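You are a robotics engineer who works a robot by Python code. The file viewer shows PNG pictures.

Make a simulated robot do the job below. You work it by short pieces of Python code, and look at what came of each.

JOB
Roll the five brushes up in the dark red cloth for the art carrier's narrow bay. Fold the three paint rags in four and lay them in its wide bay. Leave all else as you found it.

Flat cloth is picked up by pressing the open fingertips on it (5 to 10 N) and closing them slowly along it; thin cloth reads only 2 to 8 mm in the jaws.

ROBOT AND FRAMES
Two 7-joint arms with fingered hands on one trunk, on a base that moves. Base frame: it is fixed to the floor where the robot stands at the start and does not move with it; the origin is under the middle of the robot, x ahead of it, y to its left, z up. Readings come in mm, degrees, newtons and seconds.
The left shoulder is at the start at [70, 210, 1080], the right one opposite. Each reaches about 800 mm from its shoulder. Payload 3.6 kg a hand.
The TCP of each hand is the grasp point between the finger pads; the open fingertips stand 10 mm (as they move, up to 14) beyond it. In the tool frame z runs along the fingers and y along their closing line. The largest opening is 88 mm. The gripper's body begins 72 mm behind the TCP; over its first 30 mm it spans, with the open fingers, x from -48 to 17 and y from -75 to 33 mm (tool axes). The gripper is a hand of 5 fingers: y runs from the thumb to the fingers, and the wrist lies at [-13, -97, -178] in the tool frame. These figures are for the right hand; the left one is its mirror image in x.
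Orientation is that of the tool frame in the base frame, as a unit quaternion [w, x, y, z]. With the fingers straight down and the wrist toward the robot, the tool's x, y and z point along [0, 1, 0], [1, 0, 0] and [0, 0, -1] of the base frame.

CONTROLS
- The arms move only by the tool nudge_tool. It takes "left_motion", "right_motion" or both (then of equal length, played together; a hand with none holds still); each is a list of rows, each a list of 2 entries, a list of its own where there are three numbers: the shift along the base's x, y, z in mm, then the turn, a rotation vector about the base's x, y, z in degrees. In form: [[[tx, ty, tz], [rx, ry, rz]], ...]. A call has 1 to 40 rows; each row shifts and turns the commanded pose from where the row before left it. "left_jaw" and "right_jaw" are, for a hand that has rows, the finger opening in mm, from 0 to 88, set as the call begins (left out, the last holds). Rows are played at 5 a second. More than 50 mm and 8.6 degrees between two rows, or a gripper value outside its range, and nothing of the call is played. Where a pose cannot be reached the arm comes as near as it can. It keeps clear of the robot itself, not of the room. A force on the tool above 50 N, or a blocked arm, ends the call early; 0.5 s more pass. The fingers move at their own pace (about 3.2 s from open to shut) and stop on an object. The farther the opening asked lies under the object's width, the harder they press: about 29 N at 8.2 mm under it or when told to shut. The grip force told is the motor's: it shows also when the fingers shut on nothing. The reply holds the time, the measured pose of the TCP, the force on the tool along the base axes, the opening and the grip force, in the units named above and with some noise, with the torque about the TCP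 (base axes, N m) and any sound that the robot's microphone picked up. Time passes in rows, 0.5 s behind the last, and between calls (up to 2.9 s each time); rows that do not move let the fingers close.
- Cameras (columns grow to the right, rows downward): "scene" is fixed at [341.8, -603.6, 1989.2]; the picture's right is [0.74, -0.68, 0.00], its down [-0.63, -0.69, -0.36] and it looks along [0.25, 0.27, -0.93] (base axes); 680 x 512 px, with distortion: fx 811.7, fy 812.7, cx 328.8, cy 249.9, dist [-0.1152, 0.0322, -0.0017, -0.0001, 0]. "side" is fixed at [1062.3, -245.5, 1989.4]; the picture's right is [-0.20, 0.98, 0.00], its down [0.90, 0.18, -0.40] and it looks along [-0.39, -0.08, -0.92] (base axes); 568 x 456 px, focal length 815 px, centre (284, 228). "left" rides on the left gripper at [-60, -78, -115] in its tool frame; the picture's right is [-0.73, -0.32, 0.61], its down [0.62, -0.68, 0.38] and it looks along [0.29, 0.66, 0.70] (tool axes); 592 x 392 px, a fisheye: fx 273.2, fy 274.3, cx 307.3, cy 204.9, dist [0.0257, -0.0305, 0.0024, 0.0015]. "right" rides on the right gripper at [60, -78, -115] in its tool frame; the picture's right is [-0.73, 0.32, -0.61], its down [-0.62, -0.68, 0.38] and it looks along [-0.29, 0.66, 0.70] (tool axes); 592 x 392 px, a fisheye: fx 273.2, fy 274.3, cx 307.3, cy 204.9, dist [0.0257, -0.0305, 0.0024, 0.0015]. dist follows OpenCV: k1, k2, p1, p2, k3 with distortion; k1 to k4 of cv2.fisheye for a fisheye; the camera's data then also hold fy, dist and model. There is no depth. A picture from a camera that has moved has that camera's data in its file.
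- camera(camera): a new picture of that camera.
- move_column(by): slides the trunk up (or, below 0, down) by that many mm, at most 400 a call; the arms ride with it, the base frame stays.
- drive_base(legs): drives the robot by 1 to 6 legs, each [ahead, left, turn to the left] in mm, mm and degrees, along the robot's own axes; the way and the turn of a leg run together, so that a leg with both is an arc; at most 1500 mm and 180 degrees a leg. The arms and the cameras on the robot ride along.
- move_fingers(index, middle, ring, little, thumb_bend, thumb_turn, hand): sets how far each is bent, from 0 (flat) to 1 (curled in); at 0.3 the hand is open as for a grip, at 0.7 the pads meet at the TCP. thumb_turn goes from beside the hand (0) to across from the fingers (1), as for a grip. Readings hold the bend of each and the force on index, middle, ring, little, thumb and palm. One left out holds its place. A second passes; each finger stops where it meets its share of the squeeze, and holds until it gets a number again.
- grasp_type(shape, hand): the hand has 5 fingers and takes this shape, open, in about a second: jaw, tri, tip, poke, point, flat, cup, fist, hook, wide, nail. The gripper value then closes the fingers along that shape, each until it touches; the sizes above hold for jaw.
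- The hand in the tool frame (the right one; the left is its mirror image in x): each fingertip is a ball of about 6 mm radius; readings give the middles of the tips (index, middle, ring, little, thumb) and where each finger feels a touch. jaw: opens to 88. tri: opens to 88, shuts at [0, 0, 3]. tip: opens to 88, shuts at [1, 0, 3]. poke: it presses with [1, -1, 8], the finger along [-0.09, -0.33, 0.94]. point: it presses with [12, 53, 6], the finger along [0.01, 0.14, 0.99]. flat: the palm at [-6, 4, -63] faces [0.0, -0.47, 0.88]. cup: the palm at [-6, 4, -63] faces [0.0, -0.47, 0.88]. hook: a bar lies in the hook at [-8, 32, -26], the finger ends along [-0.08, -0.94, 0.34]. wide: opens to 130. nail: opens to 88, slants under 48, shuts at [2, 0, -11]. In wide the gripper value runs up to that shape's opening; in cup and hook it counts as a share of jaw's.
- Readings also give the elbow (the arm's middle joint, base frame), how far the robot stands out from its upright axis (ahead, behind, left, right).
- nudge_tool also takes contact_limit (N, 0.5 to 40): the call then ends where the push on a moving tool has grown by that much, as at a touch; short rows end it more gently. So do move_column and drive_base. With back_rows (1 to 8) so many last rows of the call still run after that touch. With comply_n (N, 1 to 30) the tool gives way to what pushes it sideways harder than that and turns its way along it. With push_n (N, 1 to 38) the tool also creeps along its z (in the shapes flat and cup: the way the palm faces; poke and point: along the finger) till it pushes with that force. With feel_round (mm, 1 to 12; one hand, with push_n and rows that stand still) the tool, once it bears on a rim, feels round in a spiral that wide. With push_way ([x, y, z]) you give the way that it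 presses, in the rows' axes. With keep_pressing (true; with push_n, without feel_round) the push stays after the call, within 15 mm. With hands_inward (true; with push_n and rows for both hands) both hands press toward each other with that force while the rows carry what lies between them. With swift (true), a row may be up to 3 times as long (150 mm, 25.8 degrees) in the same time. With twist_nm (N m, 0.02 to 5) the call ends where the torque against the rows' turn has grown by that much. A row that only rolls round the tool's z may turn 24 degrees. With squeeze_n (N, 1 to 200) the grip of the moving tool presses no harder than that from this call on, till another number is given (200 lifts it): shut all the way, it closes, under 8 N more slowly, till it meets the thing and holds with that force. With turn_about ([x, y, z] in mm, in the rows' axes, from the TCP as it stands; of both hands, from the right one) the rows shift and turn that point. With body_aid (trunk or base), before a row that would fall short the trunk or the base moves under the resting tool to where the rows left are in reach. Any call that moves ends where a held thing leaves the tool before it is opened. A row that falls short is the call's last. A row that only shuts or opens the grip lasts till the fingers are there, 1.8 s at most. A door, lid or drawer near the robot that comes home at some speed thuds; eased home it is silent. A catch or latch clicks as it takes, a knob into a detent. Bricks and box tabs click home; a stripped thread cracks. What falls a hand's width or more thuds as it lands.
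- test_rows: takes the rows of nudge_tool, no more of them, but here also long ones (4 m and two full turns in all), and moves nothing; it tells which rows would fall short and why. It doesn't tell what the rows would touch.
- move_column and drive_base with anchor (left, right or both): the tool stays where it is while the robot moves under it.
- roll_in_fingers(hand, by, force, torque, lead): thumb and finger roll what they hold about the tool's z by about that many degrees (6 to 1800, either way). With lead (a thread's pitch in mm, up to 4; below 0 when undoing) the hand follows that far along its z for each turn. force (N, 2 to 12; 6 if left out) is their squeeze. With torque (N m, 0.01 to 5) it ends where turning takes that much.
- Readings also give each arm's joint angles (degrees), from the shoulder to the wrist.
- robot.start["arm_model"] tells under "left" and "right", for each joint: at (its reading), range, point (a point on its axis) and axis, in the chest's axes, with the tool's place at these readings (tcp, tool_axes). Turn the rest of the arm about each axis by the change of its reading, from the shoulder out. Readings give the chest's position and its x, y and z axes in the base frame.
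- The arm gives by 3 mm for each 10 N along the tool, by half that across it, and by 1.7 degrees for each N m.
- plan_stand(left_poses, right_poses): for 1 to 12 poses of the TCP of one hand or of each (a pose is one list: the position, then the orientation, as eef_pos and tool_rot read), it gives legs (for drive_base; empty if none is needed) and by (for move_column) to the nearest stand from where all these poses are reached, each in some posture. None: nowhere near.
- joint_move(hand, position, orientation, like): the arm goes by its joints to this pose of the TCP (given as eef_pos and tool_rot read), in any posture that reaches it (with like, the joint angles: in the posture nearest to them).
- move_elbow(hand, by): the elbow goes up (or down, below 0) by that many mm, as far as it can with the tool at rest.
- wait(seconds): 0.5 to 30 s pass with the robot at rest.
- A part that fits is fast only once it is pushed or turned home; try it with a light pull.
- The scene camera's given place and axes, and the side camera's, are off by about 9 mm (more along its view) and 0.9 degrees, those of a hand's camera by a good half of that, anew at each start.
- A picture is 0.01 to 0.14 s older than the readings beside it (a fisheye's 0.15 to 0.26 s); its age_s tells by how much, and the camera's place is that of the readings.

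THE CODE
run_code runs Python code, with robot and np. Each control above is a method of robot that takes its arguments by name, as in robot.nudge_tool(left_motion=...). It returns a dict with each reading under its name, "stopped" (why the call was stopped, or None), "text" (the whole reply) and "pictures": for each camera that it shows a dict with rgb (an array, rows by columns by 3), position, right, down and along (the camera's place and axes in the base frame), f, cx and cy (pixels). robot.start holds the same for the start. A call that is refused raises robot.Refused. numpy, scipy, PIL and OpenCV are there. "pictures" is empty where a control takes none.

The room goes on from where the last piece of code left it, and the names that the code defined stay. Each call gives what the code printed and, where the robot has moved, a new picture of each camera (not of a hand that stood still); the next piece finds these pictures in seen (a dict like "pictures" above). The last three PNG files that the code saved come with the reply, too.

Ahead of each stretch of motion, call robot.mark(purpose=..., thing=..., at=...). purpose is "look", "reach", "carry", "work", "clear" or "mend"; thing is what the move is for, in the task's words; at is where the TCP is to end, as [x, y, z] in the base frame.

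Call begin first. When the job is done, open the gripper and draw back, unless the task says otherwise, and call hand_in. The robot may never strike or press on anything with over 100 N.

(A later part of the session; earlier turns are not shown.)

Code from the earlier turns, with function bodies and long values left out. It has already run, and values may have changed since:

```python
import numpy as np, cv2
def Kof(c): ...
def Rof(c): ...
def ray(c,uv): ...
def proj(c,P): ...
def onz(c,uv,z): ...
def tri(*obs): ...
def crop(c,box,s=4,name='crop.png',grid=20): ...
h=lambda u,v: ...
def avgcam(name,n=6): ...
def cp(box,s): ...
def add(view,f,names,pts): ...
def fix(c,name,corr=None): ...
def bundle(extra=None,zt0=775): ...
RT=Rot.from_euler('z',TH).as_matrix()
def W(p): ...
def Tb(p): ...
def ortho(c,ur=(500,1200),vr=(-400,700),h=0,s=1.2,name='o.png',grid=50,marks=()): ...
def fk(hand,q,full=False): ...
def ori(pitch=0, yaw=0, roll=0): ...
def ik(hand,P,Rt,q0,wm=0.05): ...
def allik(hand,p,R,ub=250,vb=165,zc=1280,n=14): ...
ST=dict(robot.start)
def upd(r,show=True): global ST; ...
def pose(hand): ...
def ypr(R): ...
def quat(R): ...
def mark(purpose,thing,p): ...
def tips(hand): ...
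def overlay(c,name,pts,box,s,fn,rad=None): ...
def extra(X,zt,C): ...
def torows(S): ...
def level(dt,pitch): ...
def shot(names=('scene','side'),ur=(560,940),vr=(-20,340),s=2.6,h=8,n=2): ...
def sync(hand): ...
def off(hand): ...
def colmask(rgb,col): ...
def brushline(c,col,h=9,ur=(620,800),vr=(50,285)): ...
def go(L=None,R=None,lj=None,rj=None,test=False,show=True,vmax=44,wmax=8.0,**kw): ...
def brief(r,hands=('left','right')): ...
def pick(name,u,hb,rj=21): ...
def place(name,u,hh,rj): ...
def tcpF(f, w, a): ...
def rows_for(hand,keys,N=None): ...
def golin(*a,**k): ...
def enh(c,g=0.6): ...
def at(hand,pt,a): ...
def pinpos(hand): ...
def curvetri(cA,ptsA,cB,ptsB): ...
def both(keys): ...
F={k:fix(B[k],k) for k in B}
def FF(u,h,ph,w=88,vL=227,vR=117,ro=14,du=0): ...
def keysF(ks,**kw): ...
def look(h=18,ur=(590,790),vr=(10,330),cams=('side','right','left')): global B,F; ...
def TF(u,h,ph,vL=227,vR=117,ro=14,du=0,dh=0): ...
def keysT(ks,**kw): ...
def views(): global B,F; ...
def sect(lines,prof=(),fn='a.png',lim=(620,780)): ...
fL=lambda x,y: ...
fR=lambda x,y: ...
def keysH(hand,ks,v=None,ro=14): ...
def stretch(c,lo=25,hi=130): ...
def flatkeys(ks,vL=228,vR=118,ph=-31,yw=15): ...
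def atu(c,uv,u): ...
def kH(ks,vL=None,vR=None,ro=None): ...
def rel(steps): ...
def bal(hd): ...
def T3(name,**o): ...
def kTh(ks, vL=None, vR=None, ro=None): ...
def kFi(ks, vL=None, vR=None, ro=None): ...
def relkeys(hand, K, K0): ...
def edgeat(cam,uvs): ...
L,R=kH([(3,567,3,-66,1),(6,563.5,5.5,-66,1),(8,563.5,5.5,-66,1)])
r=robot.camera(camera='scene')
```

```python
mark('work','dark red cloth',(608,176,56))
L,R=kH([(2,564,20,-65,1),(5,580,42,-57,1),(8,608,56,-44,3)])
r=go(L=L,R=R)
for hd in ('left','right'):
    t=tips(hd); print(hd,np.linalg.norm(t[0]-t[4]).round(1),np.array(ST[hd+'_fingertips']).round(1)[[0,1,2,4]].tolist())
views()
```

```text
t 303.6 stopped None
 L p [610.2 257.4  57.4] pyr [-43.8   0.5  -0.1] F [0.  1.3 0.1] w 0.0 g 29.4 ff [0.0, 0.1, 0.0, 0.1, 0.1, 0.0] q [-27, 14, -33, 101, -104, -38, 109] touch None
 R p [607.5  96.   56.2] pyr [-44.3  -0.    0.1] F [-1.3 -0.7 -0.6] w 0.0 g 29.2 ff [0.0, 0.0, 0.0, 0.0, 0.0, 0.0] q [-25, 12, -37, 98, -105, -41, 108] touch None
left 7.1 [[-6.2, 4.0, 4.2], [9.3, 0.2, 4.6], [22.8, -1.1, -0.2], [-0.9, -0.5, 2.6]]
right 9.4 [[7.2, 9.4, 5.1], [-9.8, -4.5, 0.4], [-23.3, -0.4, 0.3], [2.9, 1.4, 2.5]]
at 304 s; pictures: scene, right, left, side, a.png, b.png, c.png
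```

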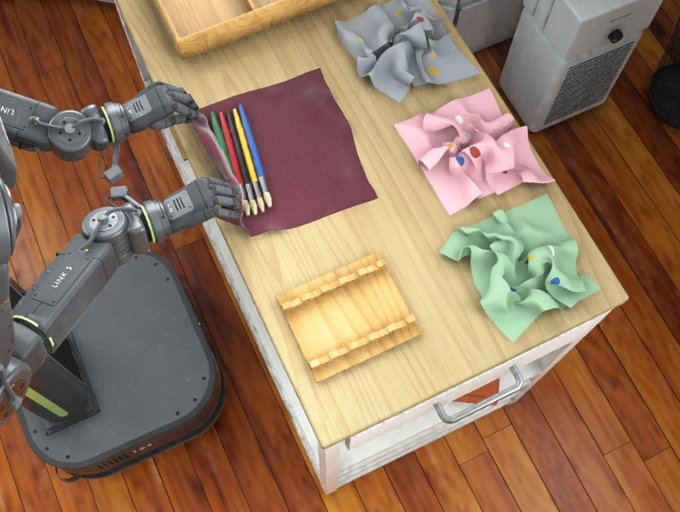

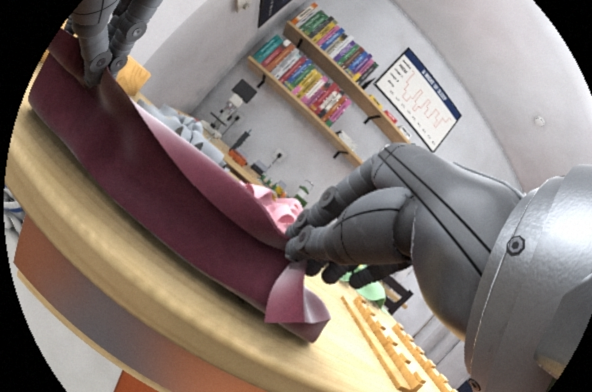

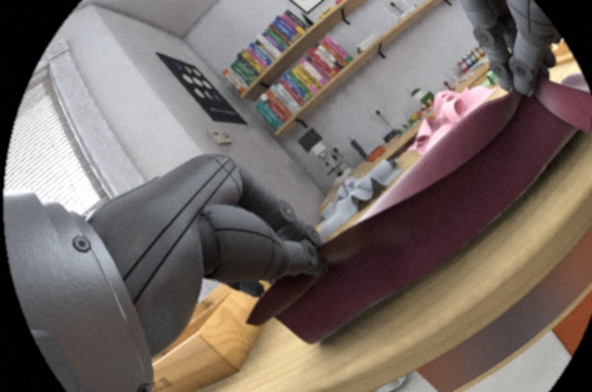

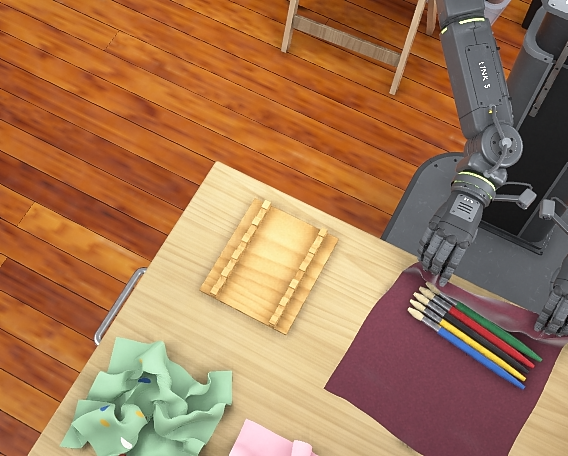

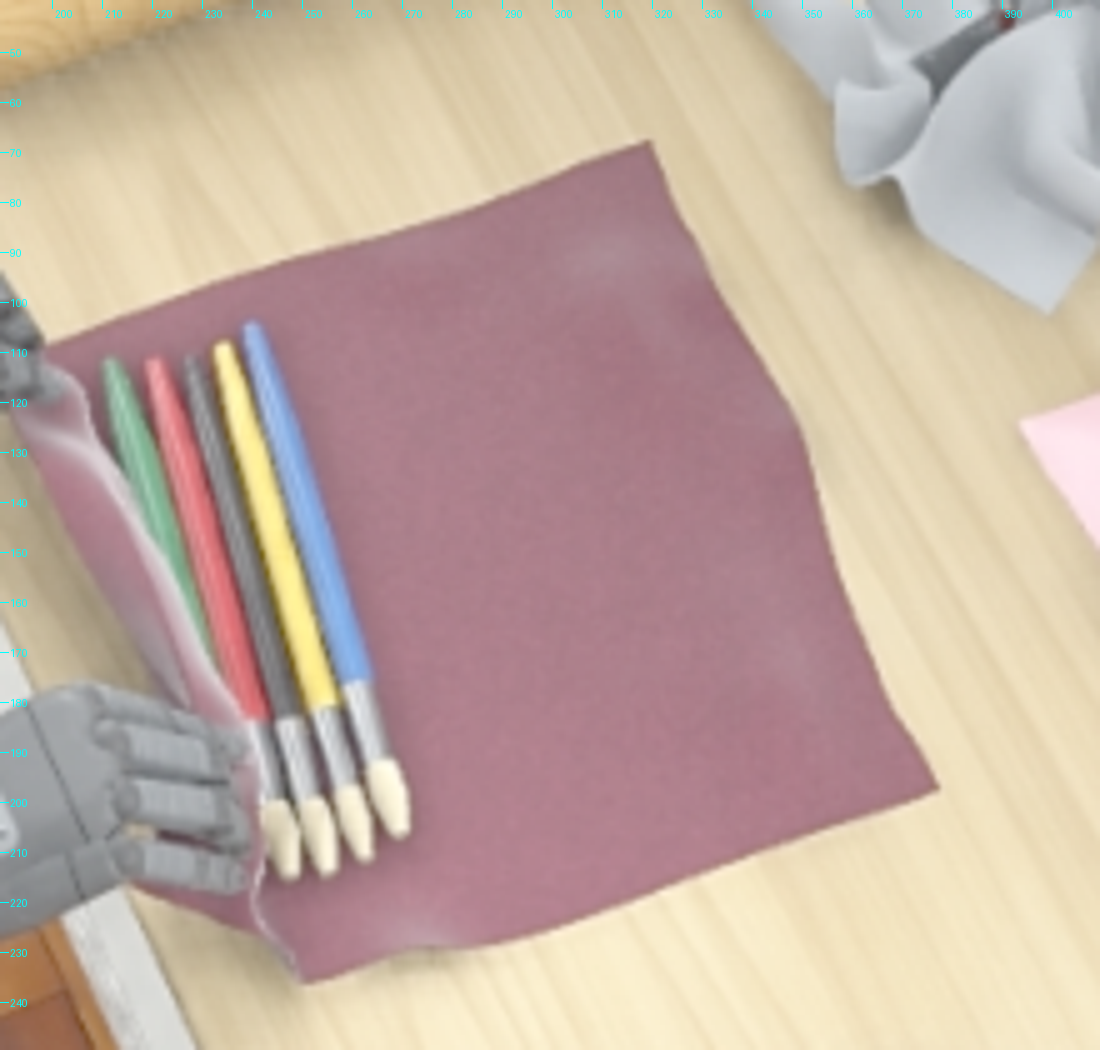

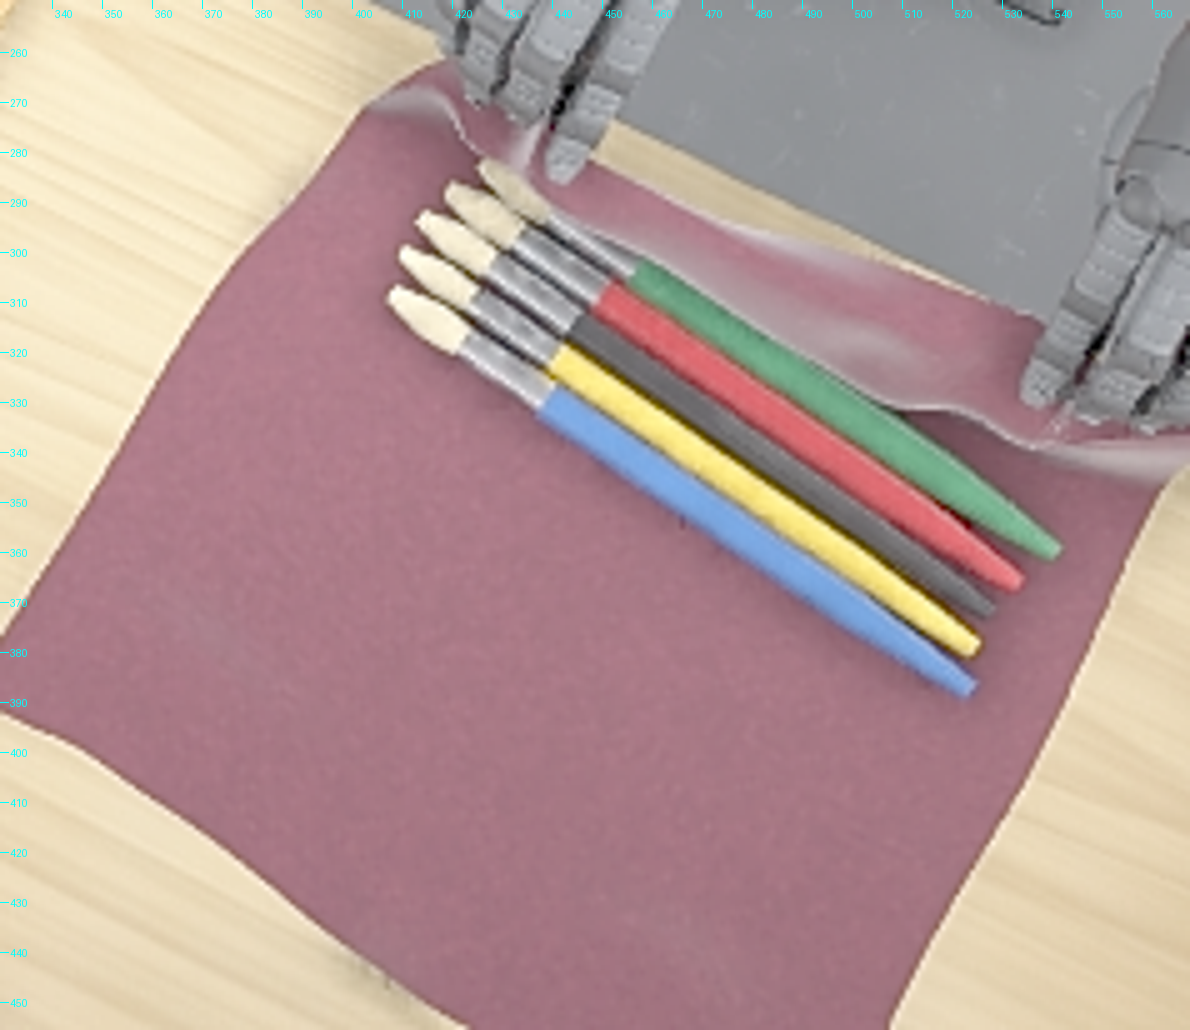

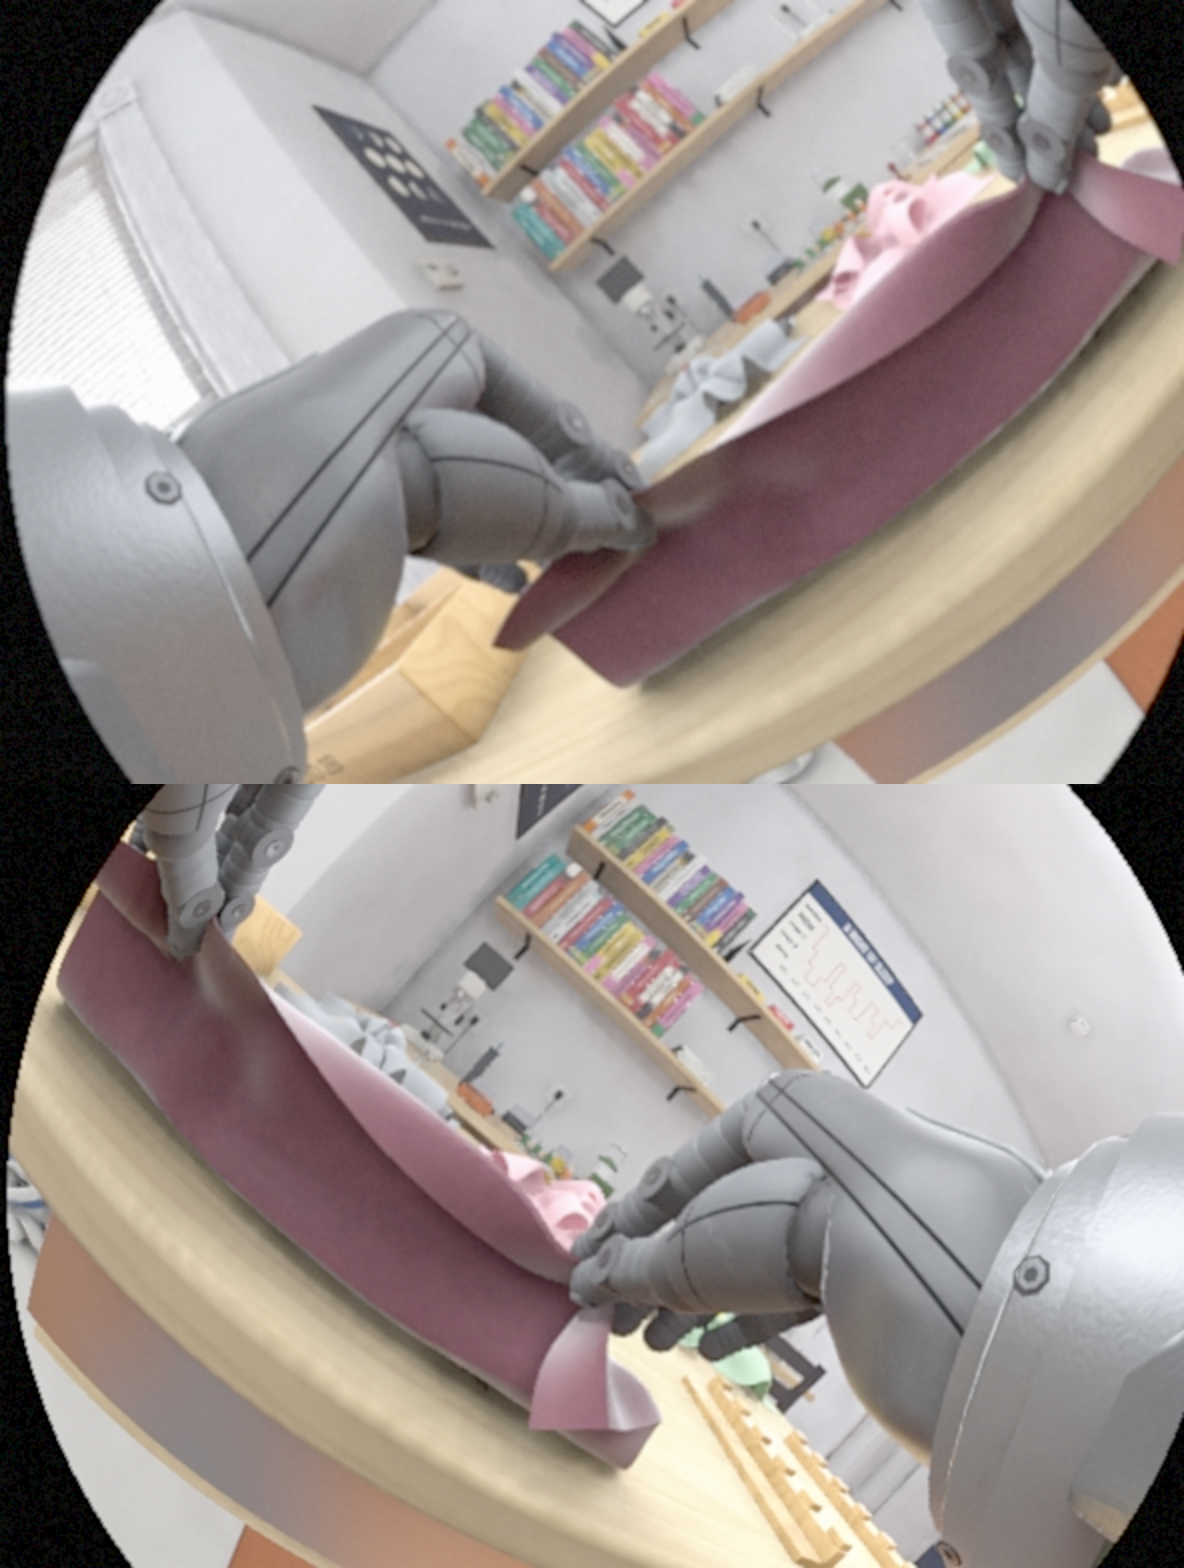

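```python
L,R=kH([(3,642,54,-28,4),(6,676,44,-8,5),(9,698,34,12,5)])
r=go(L=L,R=R,test=True)
if 'every row' in r['text']:
    mark('work','dark red cloth',(700,176,34))
    r=go(L=L,R=R); views()
```

```text
10 every row is in reach
left fingertips at the last pose, as now bent (base frame): [[748.0, 31.0, 826.0], [748.0, 46.0, 827.0], [752.0, 60.0, 831.0], [760.0, 71.0, 841.0], [745.0, 37.0, 828.0]]
right fingertips at the last pose, as now bent (base frame): [[705.0, -112.0, 823.0], [688.0, -123.0, 830.0], [687.0, -138.0, 830.0], [686.0, -151.0, 840.0], [696.0, -113.0, 828.0]]
t 306.2 stopped None
 L p [702.1 257.   34.8] pyr [12.2  0.1  0. ] F [-0.  -1.6  0.3] w 0.0 g 29.1 ff [0.0, 0.0, 0.0, 0.1, 0.0, 0.1] q [10, 13, -34, 95, 2, -75, 36] touch None
 R p [697.7  95.8  33.4] pyr [12.  -0.1 -0. ] F [ 0.6  2.3 -0.7] w 0.0 g 29.0 ff [0.0, 0.0, 0.0, 0.0, 0.0, 0.0] q [12, 13, -40, 94, 2, -76, 41] touch None
at 306 s; pictures: scene, right, left, side, a.png, b.png, c.png
```

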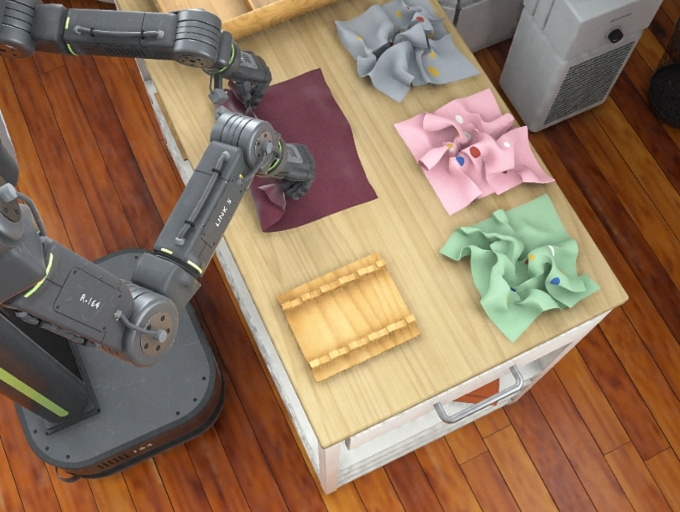

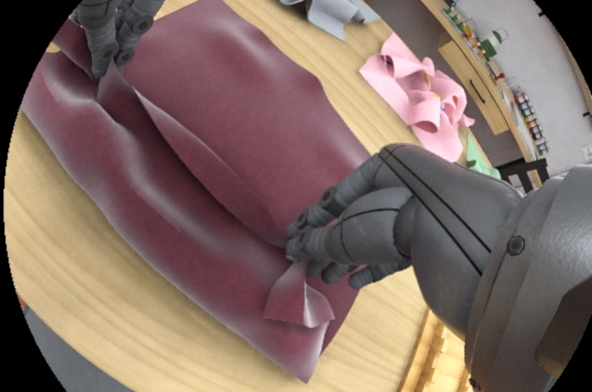

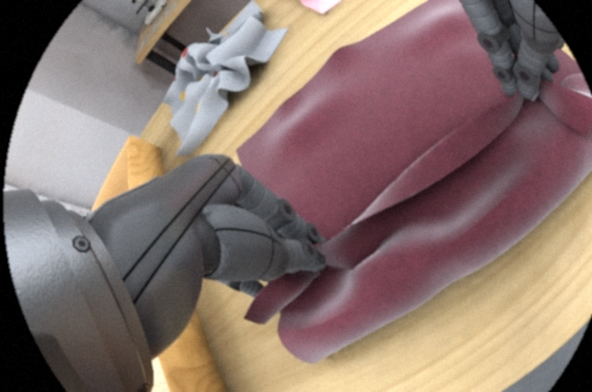

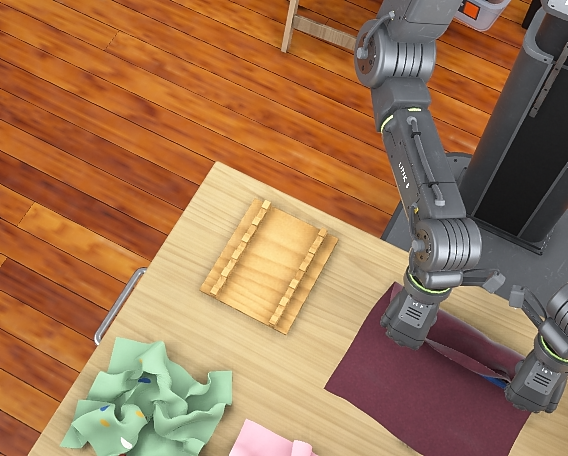

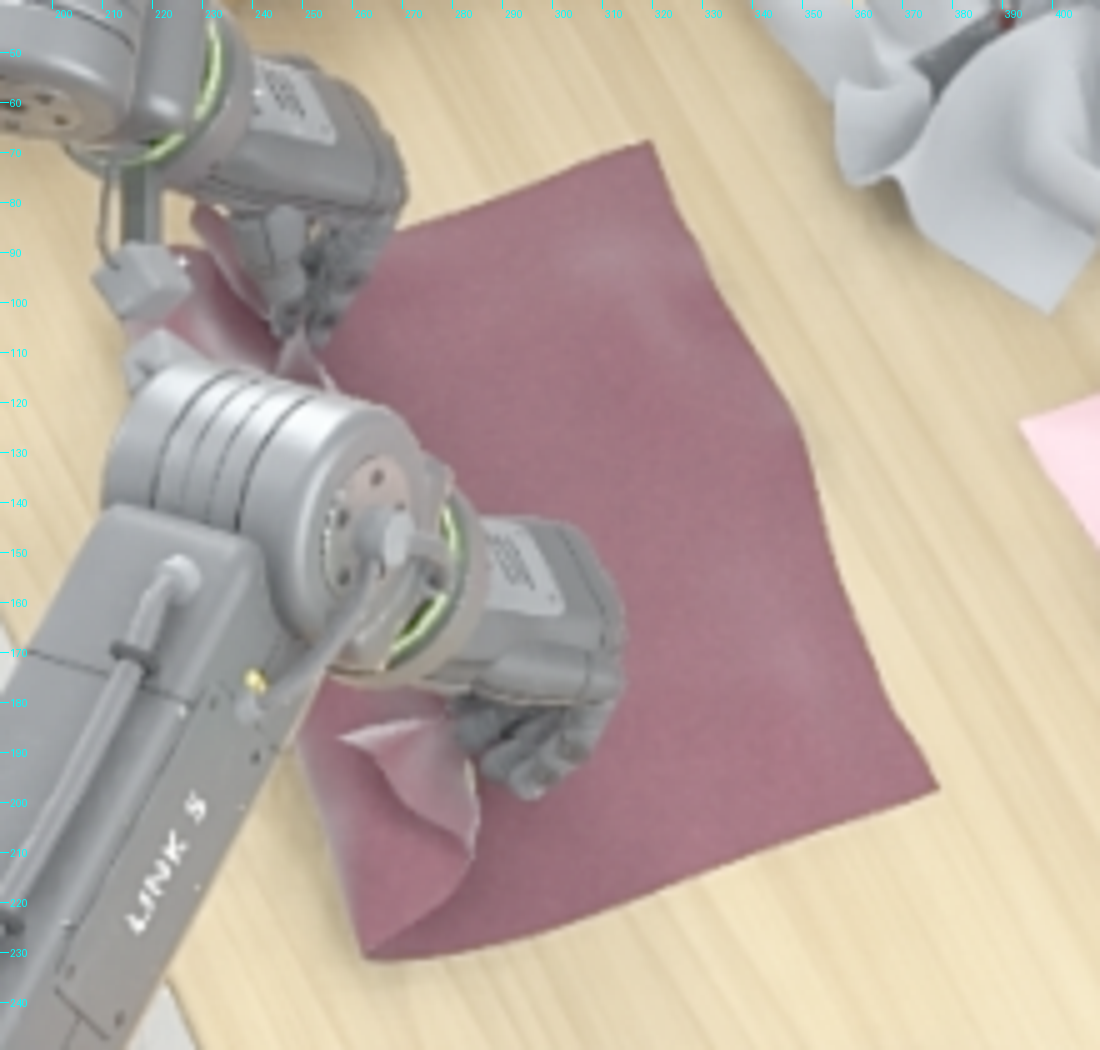

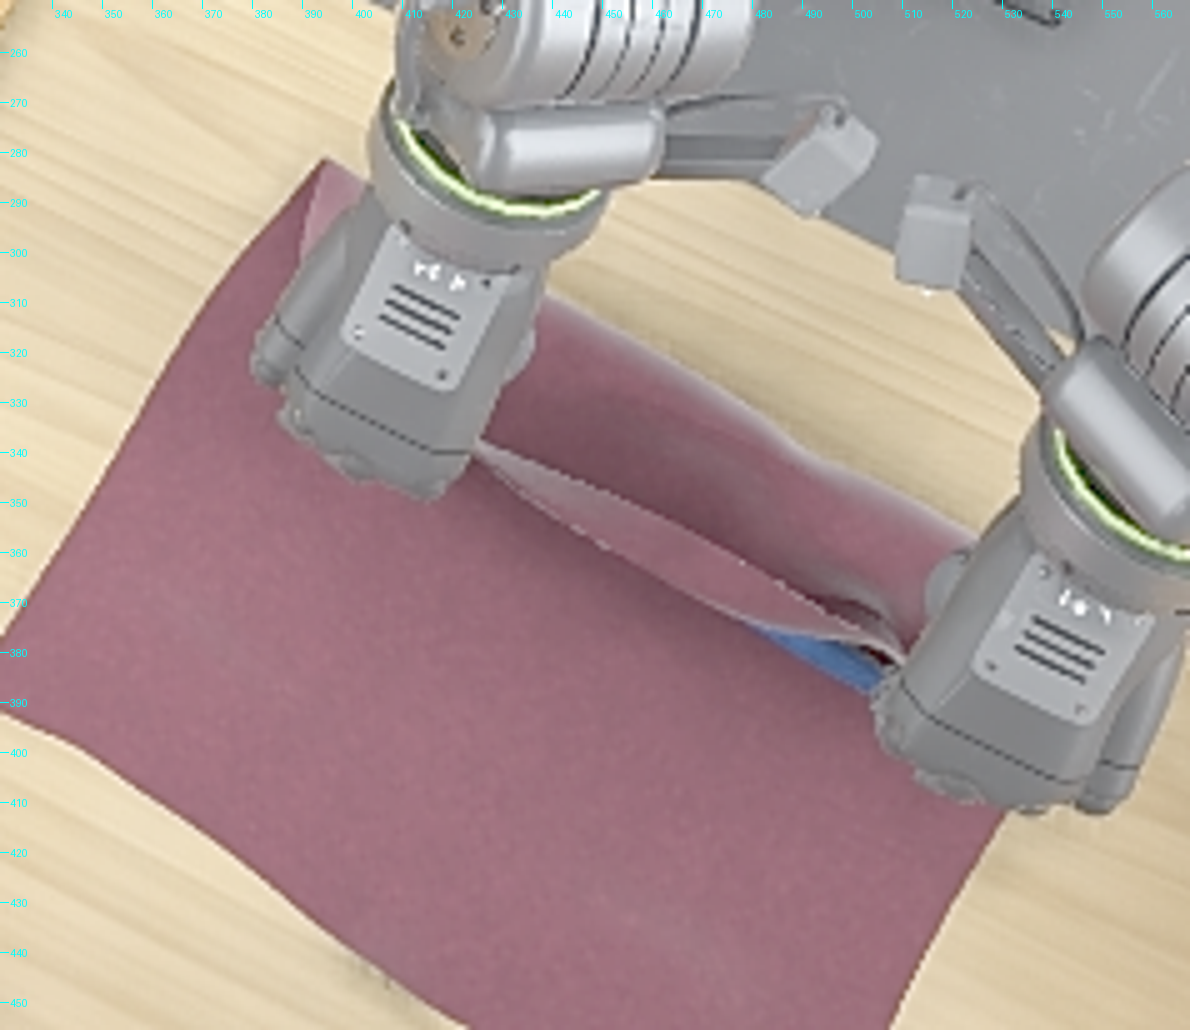

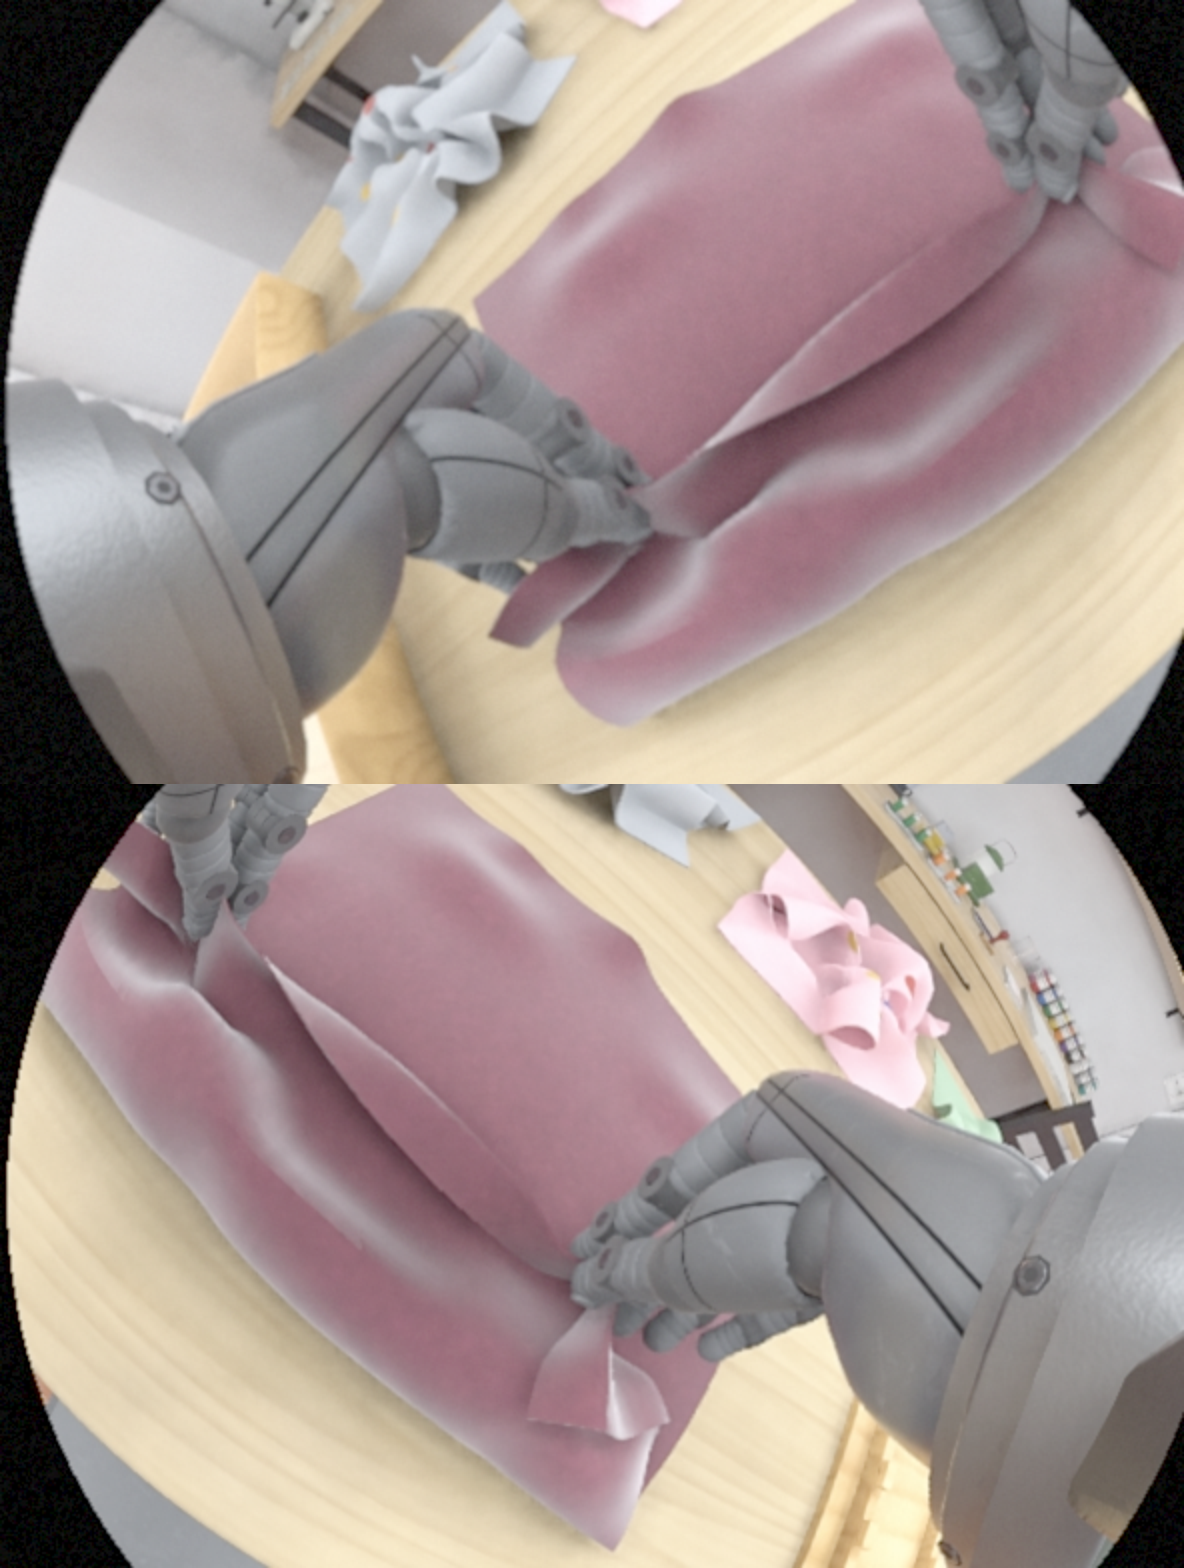

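```python
ortho(enh(F['side'],.55),(590,790),(10,330),12,3,'a.png',25)
ortho(enh(F['left'],.55),(590,790),(10,330),20,3,'b.png',25)
ortho(enh(F['right'],.55),(590,790),(10,330),20,3,'c.png',25)
Fx=F
T3('R corner',scene=(258,187),right=(265,318))
T3('R side kink',scene=(285,210),right=(334,318))
T3('R fold',scene=(262.5,229),right=(306,381),side=(394.5,282))
T3('L corner',scene=(229,82),left=(246,318))
print(tips('left').round(1),tips('right').round(1))
```

```text
R corner [653.5  98.6  41.6] [0.9, 0.9]
R side kink [677.5  50.   26. ] [1.4, 1.4]
R fold [633.9  39.8  14.9] [0.6, 1.9, 1.5]
L corner [684.2 284.6  69.3] [1.3, 1.3]
[[707.4 250.   28.4]
 [701.3 266.3  30.3]
 [701.1 279.8  35.2]
 [704.6 293.8  44.4]
 [703.4 256.   32.6]] [[705.8 103.   26.5]
 [693.2  86.   33.9]
 [697.2  72.5  33.2]
 [699.9  59.8  43.5]
 [698.4  98.   31.1]]
at 306 s; pictures: a.png, b.png, c.png
```

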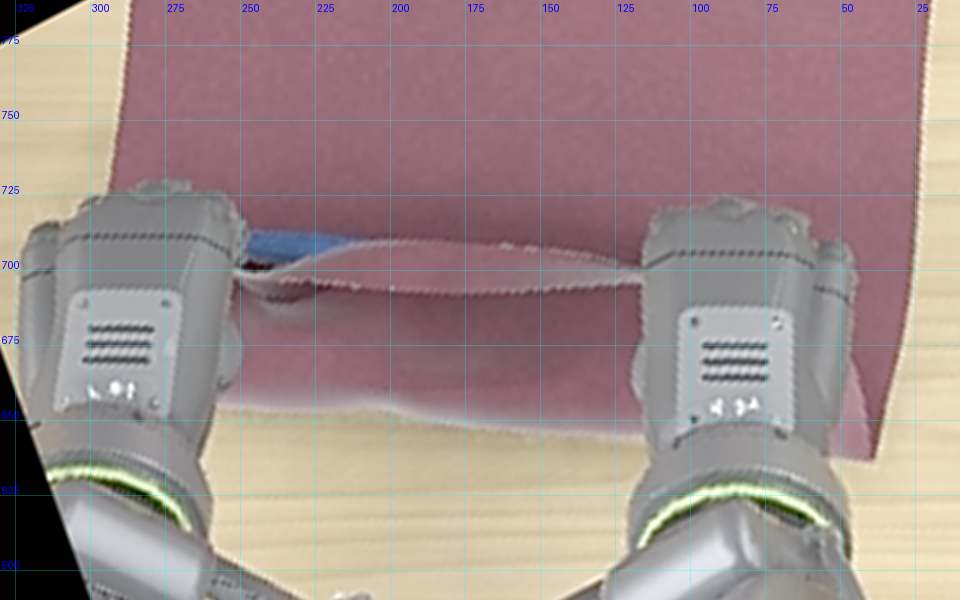

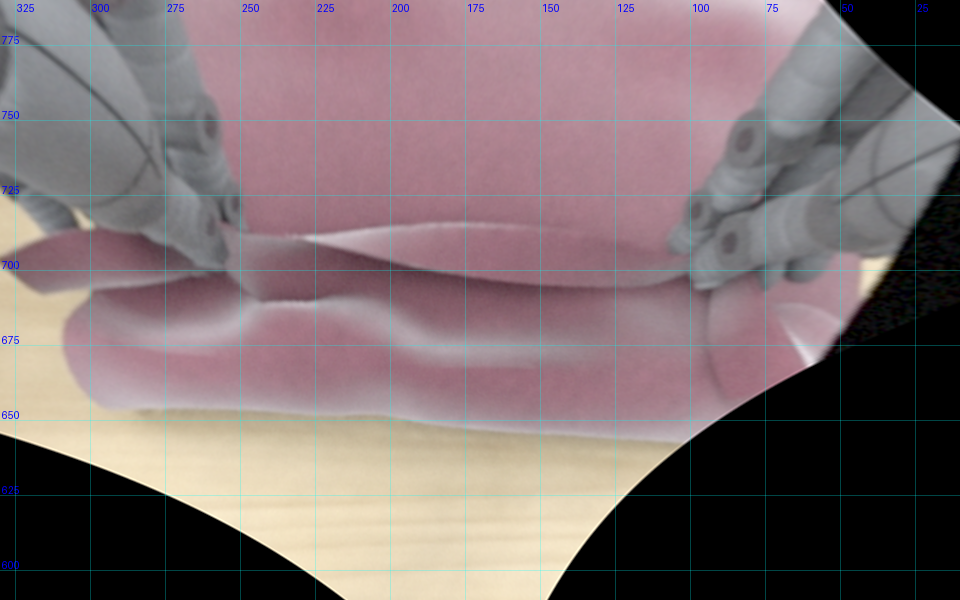

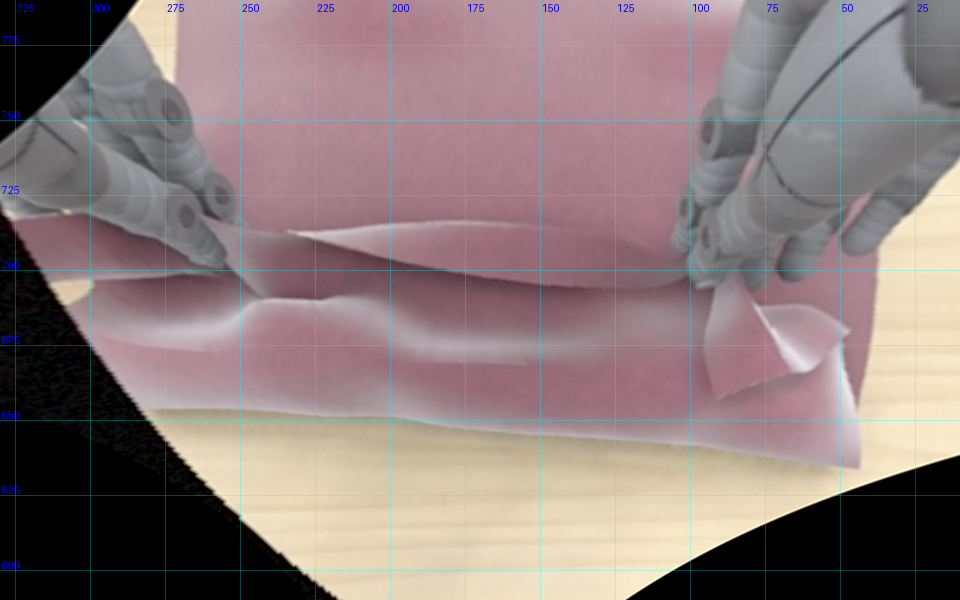

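```python
L,R=kH([(2,709,32,15,3),(5,722,26,18,2)])
r=go(L=L,R=R,test=True)
if 'every row' in r['text']:
    mark('work','dark red cloth',(723,176,26))
    r=go(L=L,R=R); views()
    ortho(enh(F['side'],.55),(590,790),(10,330),12,3,'b.png',25)
```

```text
5 every row is in reach
left fingertips at the last pose, as now bent (base frame): [[769.0, 23.0, 816.0], [768.0, 40.0, 819.0], [773.0, 54.0, 823.0], [781.0, 64.0, 832.0], [768.0, 30.0, 820.0]]
right fingertips at the last pose, as now bent (base frame): [[727.0, -119.0, 814.0], [711.0, -130.0, 822.0], [710.0, -145.0, 822.0], [710.0, -158.0, 831.0], [719.0, -121.0, 820.0]]
t 307.7 stopped None
 L p [724.  257.2  27.8] pyr [18.5  0.   0.2] F [-0.8 -3.2  3.4] w 0.0 g 29.5 ff [0.0, 0.0, 0.0, 0.0, 0.1, 0.1] q [18, 12, -36, 85, 10, -78, 35] touch None
 R p [722.4  96.1  25.4] pyr [17.9 -0.   0.2] F [ 0.6  2.1 -0.5] w 0.0 g 29.1 ff [0.1, 0.1, 0.0, 0.1, 0.0, 0.1] q [22, 14, -45, 84, 12, -76, 42] touch None
at 308 s; pictures: scene, right, left, side, a.png, c.png, b.png
```

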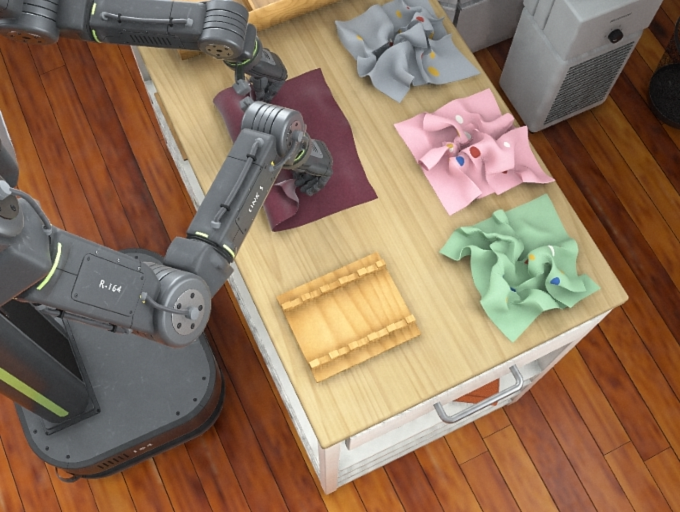

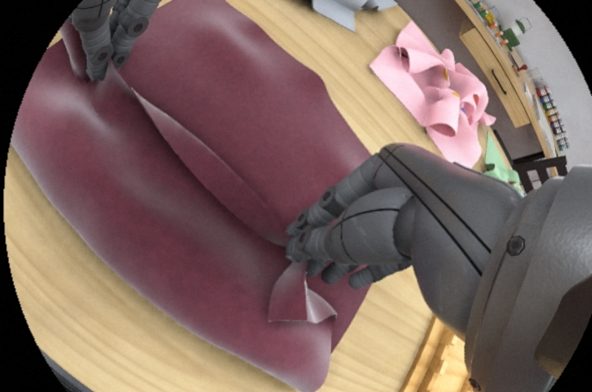

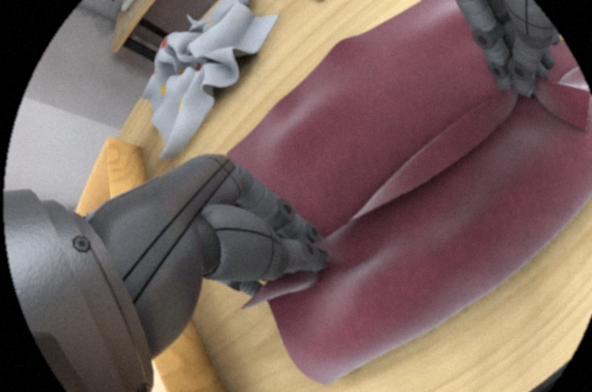

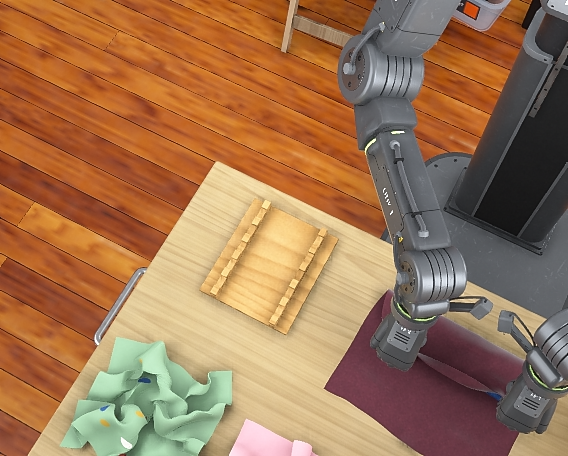

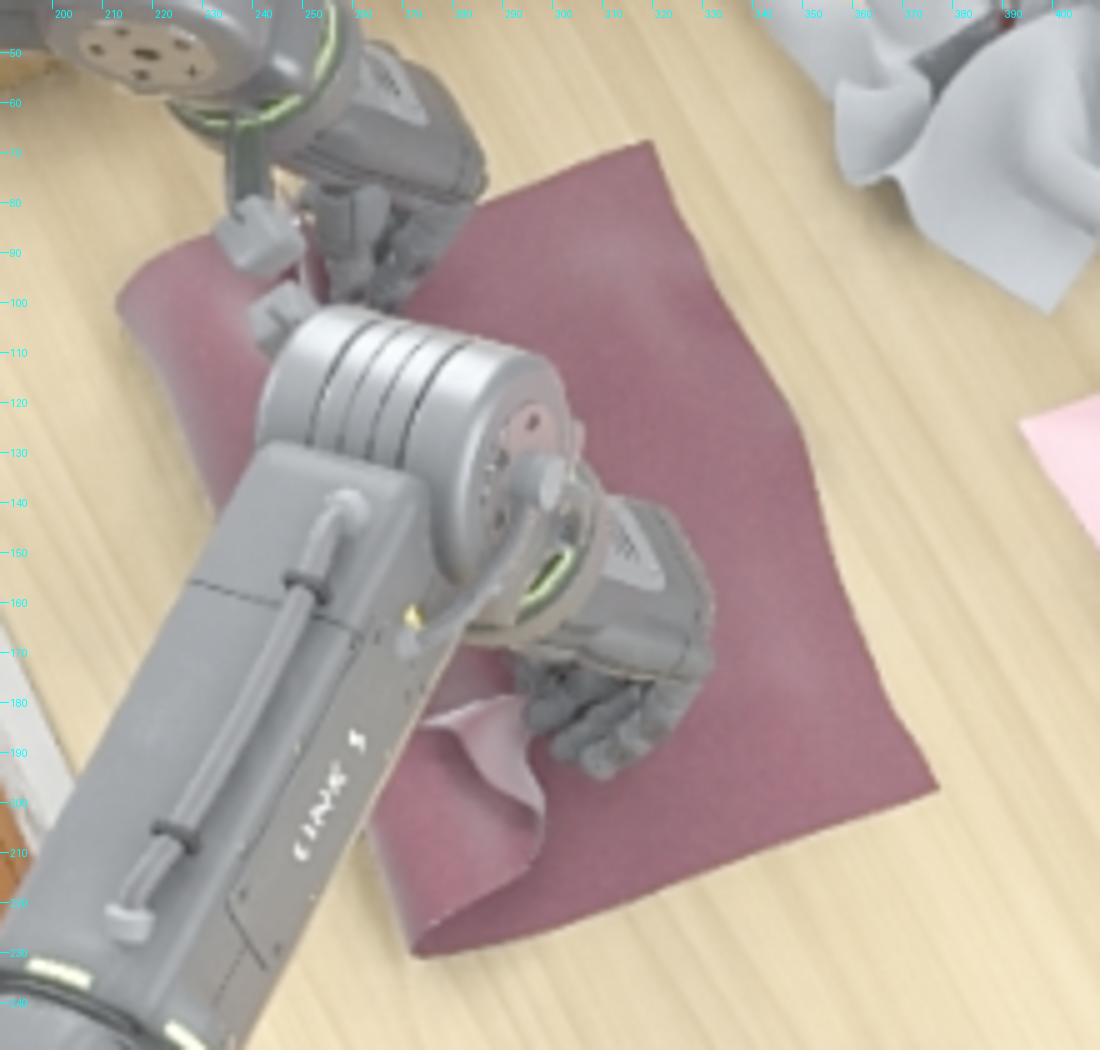

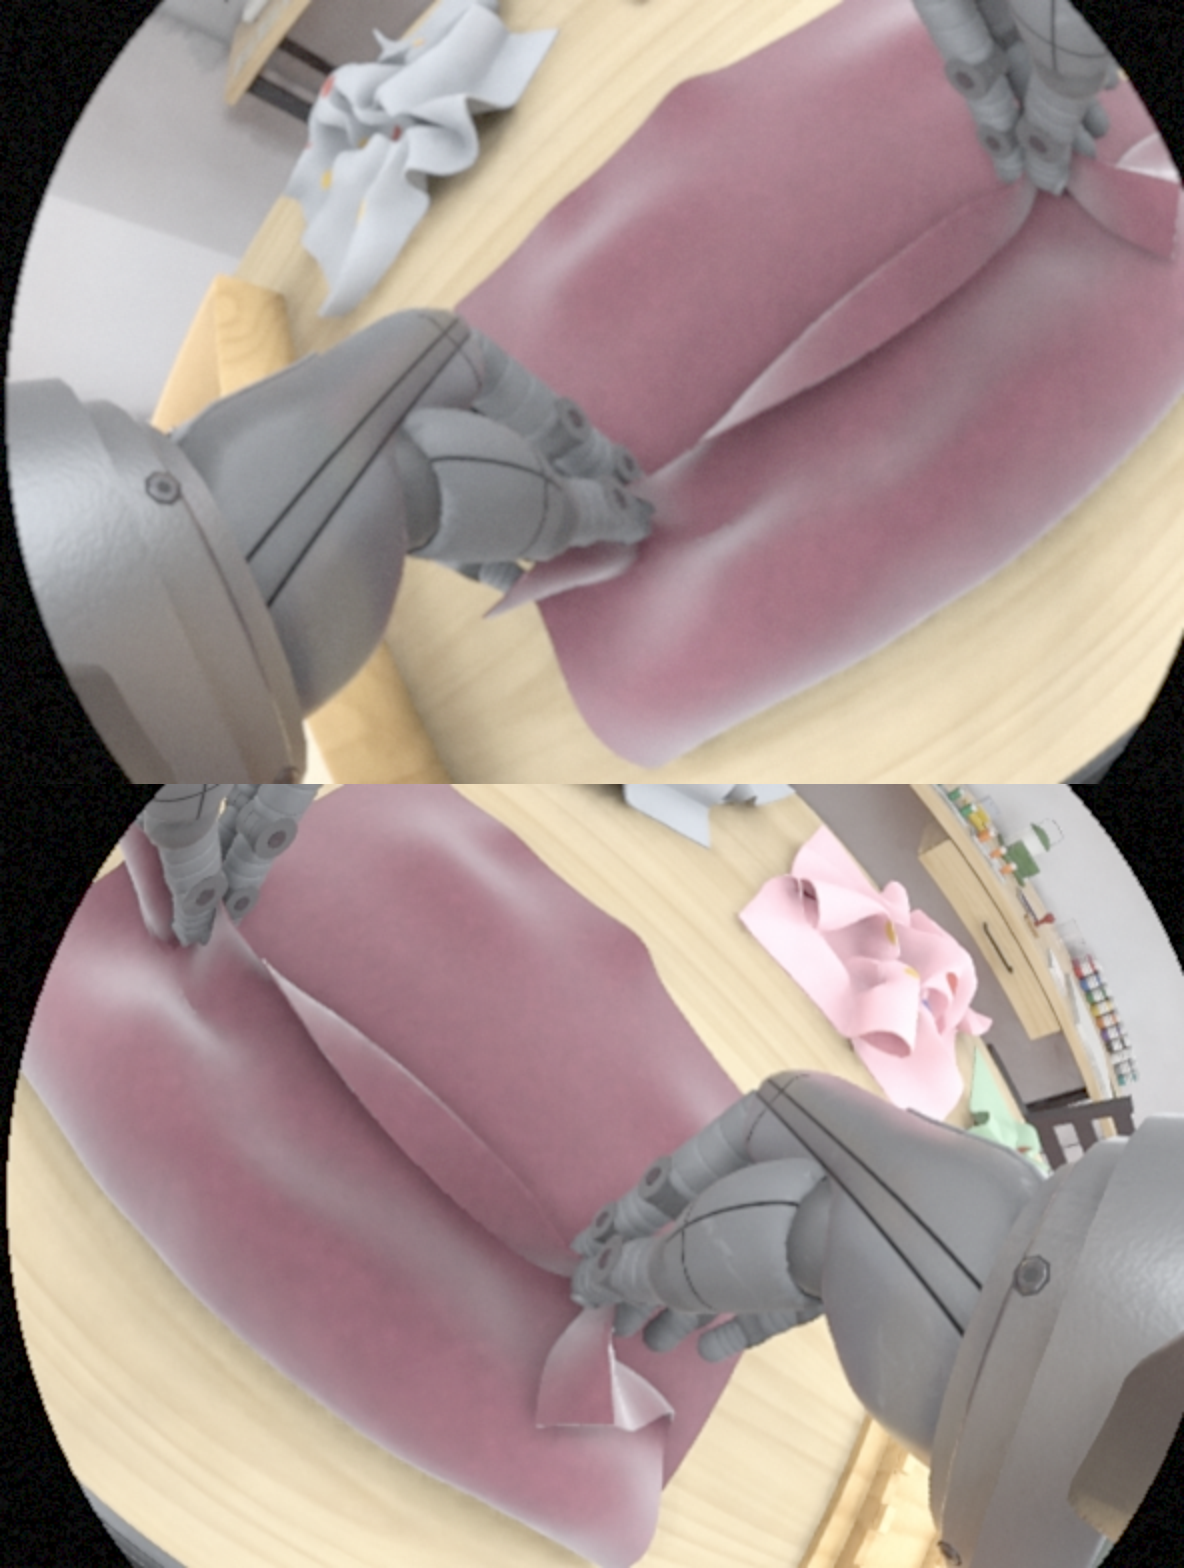

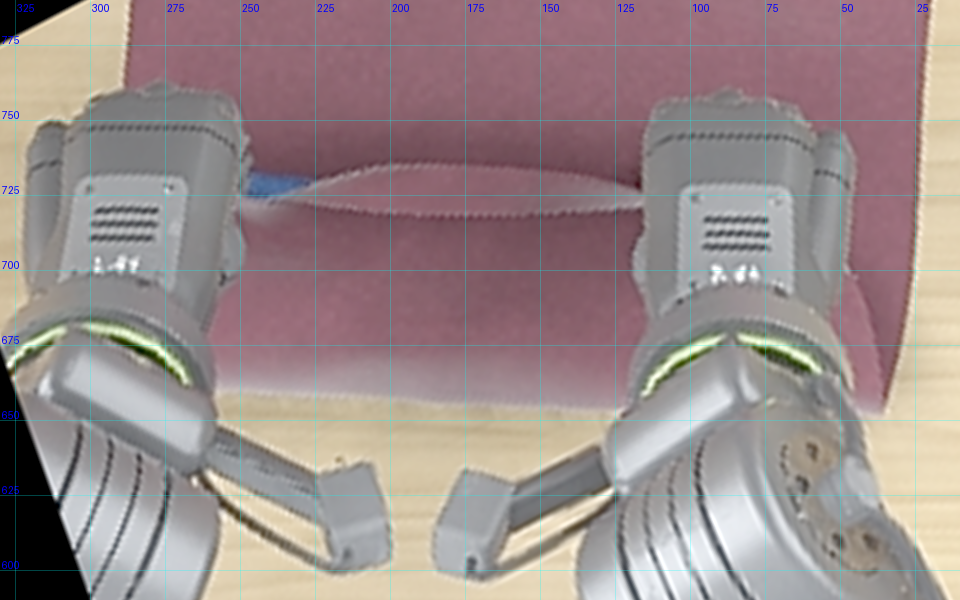

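```python
L,R=kH([(1,724,31,17,2),(3,736,32,14,2),(6,764,32,6,2),(9,792,36,1,4)])
r=go(L=L,R=R,test=True)
if 'every row' in r['text']:
    mark('clear','dark red cloth',(794,176,36))
    r=go(L=L,R=R,lj=36,rj=36); views()
```

```text
9 every row is in reach
left fingertips at the last pose, as now bent (base frame): [[839.0, 1.0, 828.0], [838.0, 18.0, 829.0], [841.0, 32.0, 833.0], [847.0, 44.0, 843.0], [837.0, 8.0, 831.0]]
right fingertips at the last pose, as now bent (base frame): [[796.0, -140.0, 827.0], [778.0, -151.0, 831.0], [777.0, -166.0, 832.0], [774.0, -178.0, 842.0], [786.0, -142.0, 830.0]]
t 310.7 stopped None
 L p [794.6 257.5  36.6] pyr [1.4 0.1 0.3] F [-0.4  0.1  0.6] w 37.2 g 0.1 ff [0.0, 0.1, 0.1, 0.0, 0.0, 0.1] q [20, 11, -36, 80, -1, -61, 38] touch None
 R p [791.5  95.7  35.7] pyr [ 0.8 -0.1  0. ] F [ 0.4 -0.1 -0.9] w 36.0 g 0.0 ff [0.0, 0.1, 0.0, 0.0, 0.1, 0.1] q [24, 12, -45, 79, 0, -61, 47] touch None
at 311 s; pictures: scene, right, left, side, a.png, b.png, c.png
```

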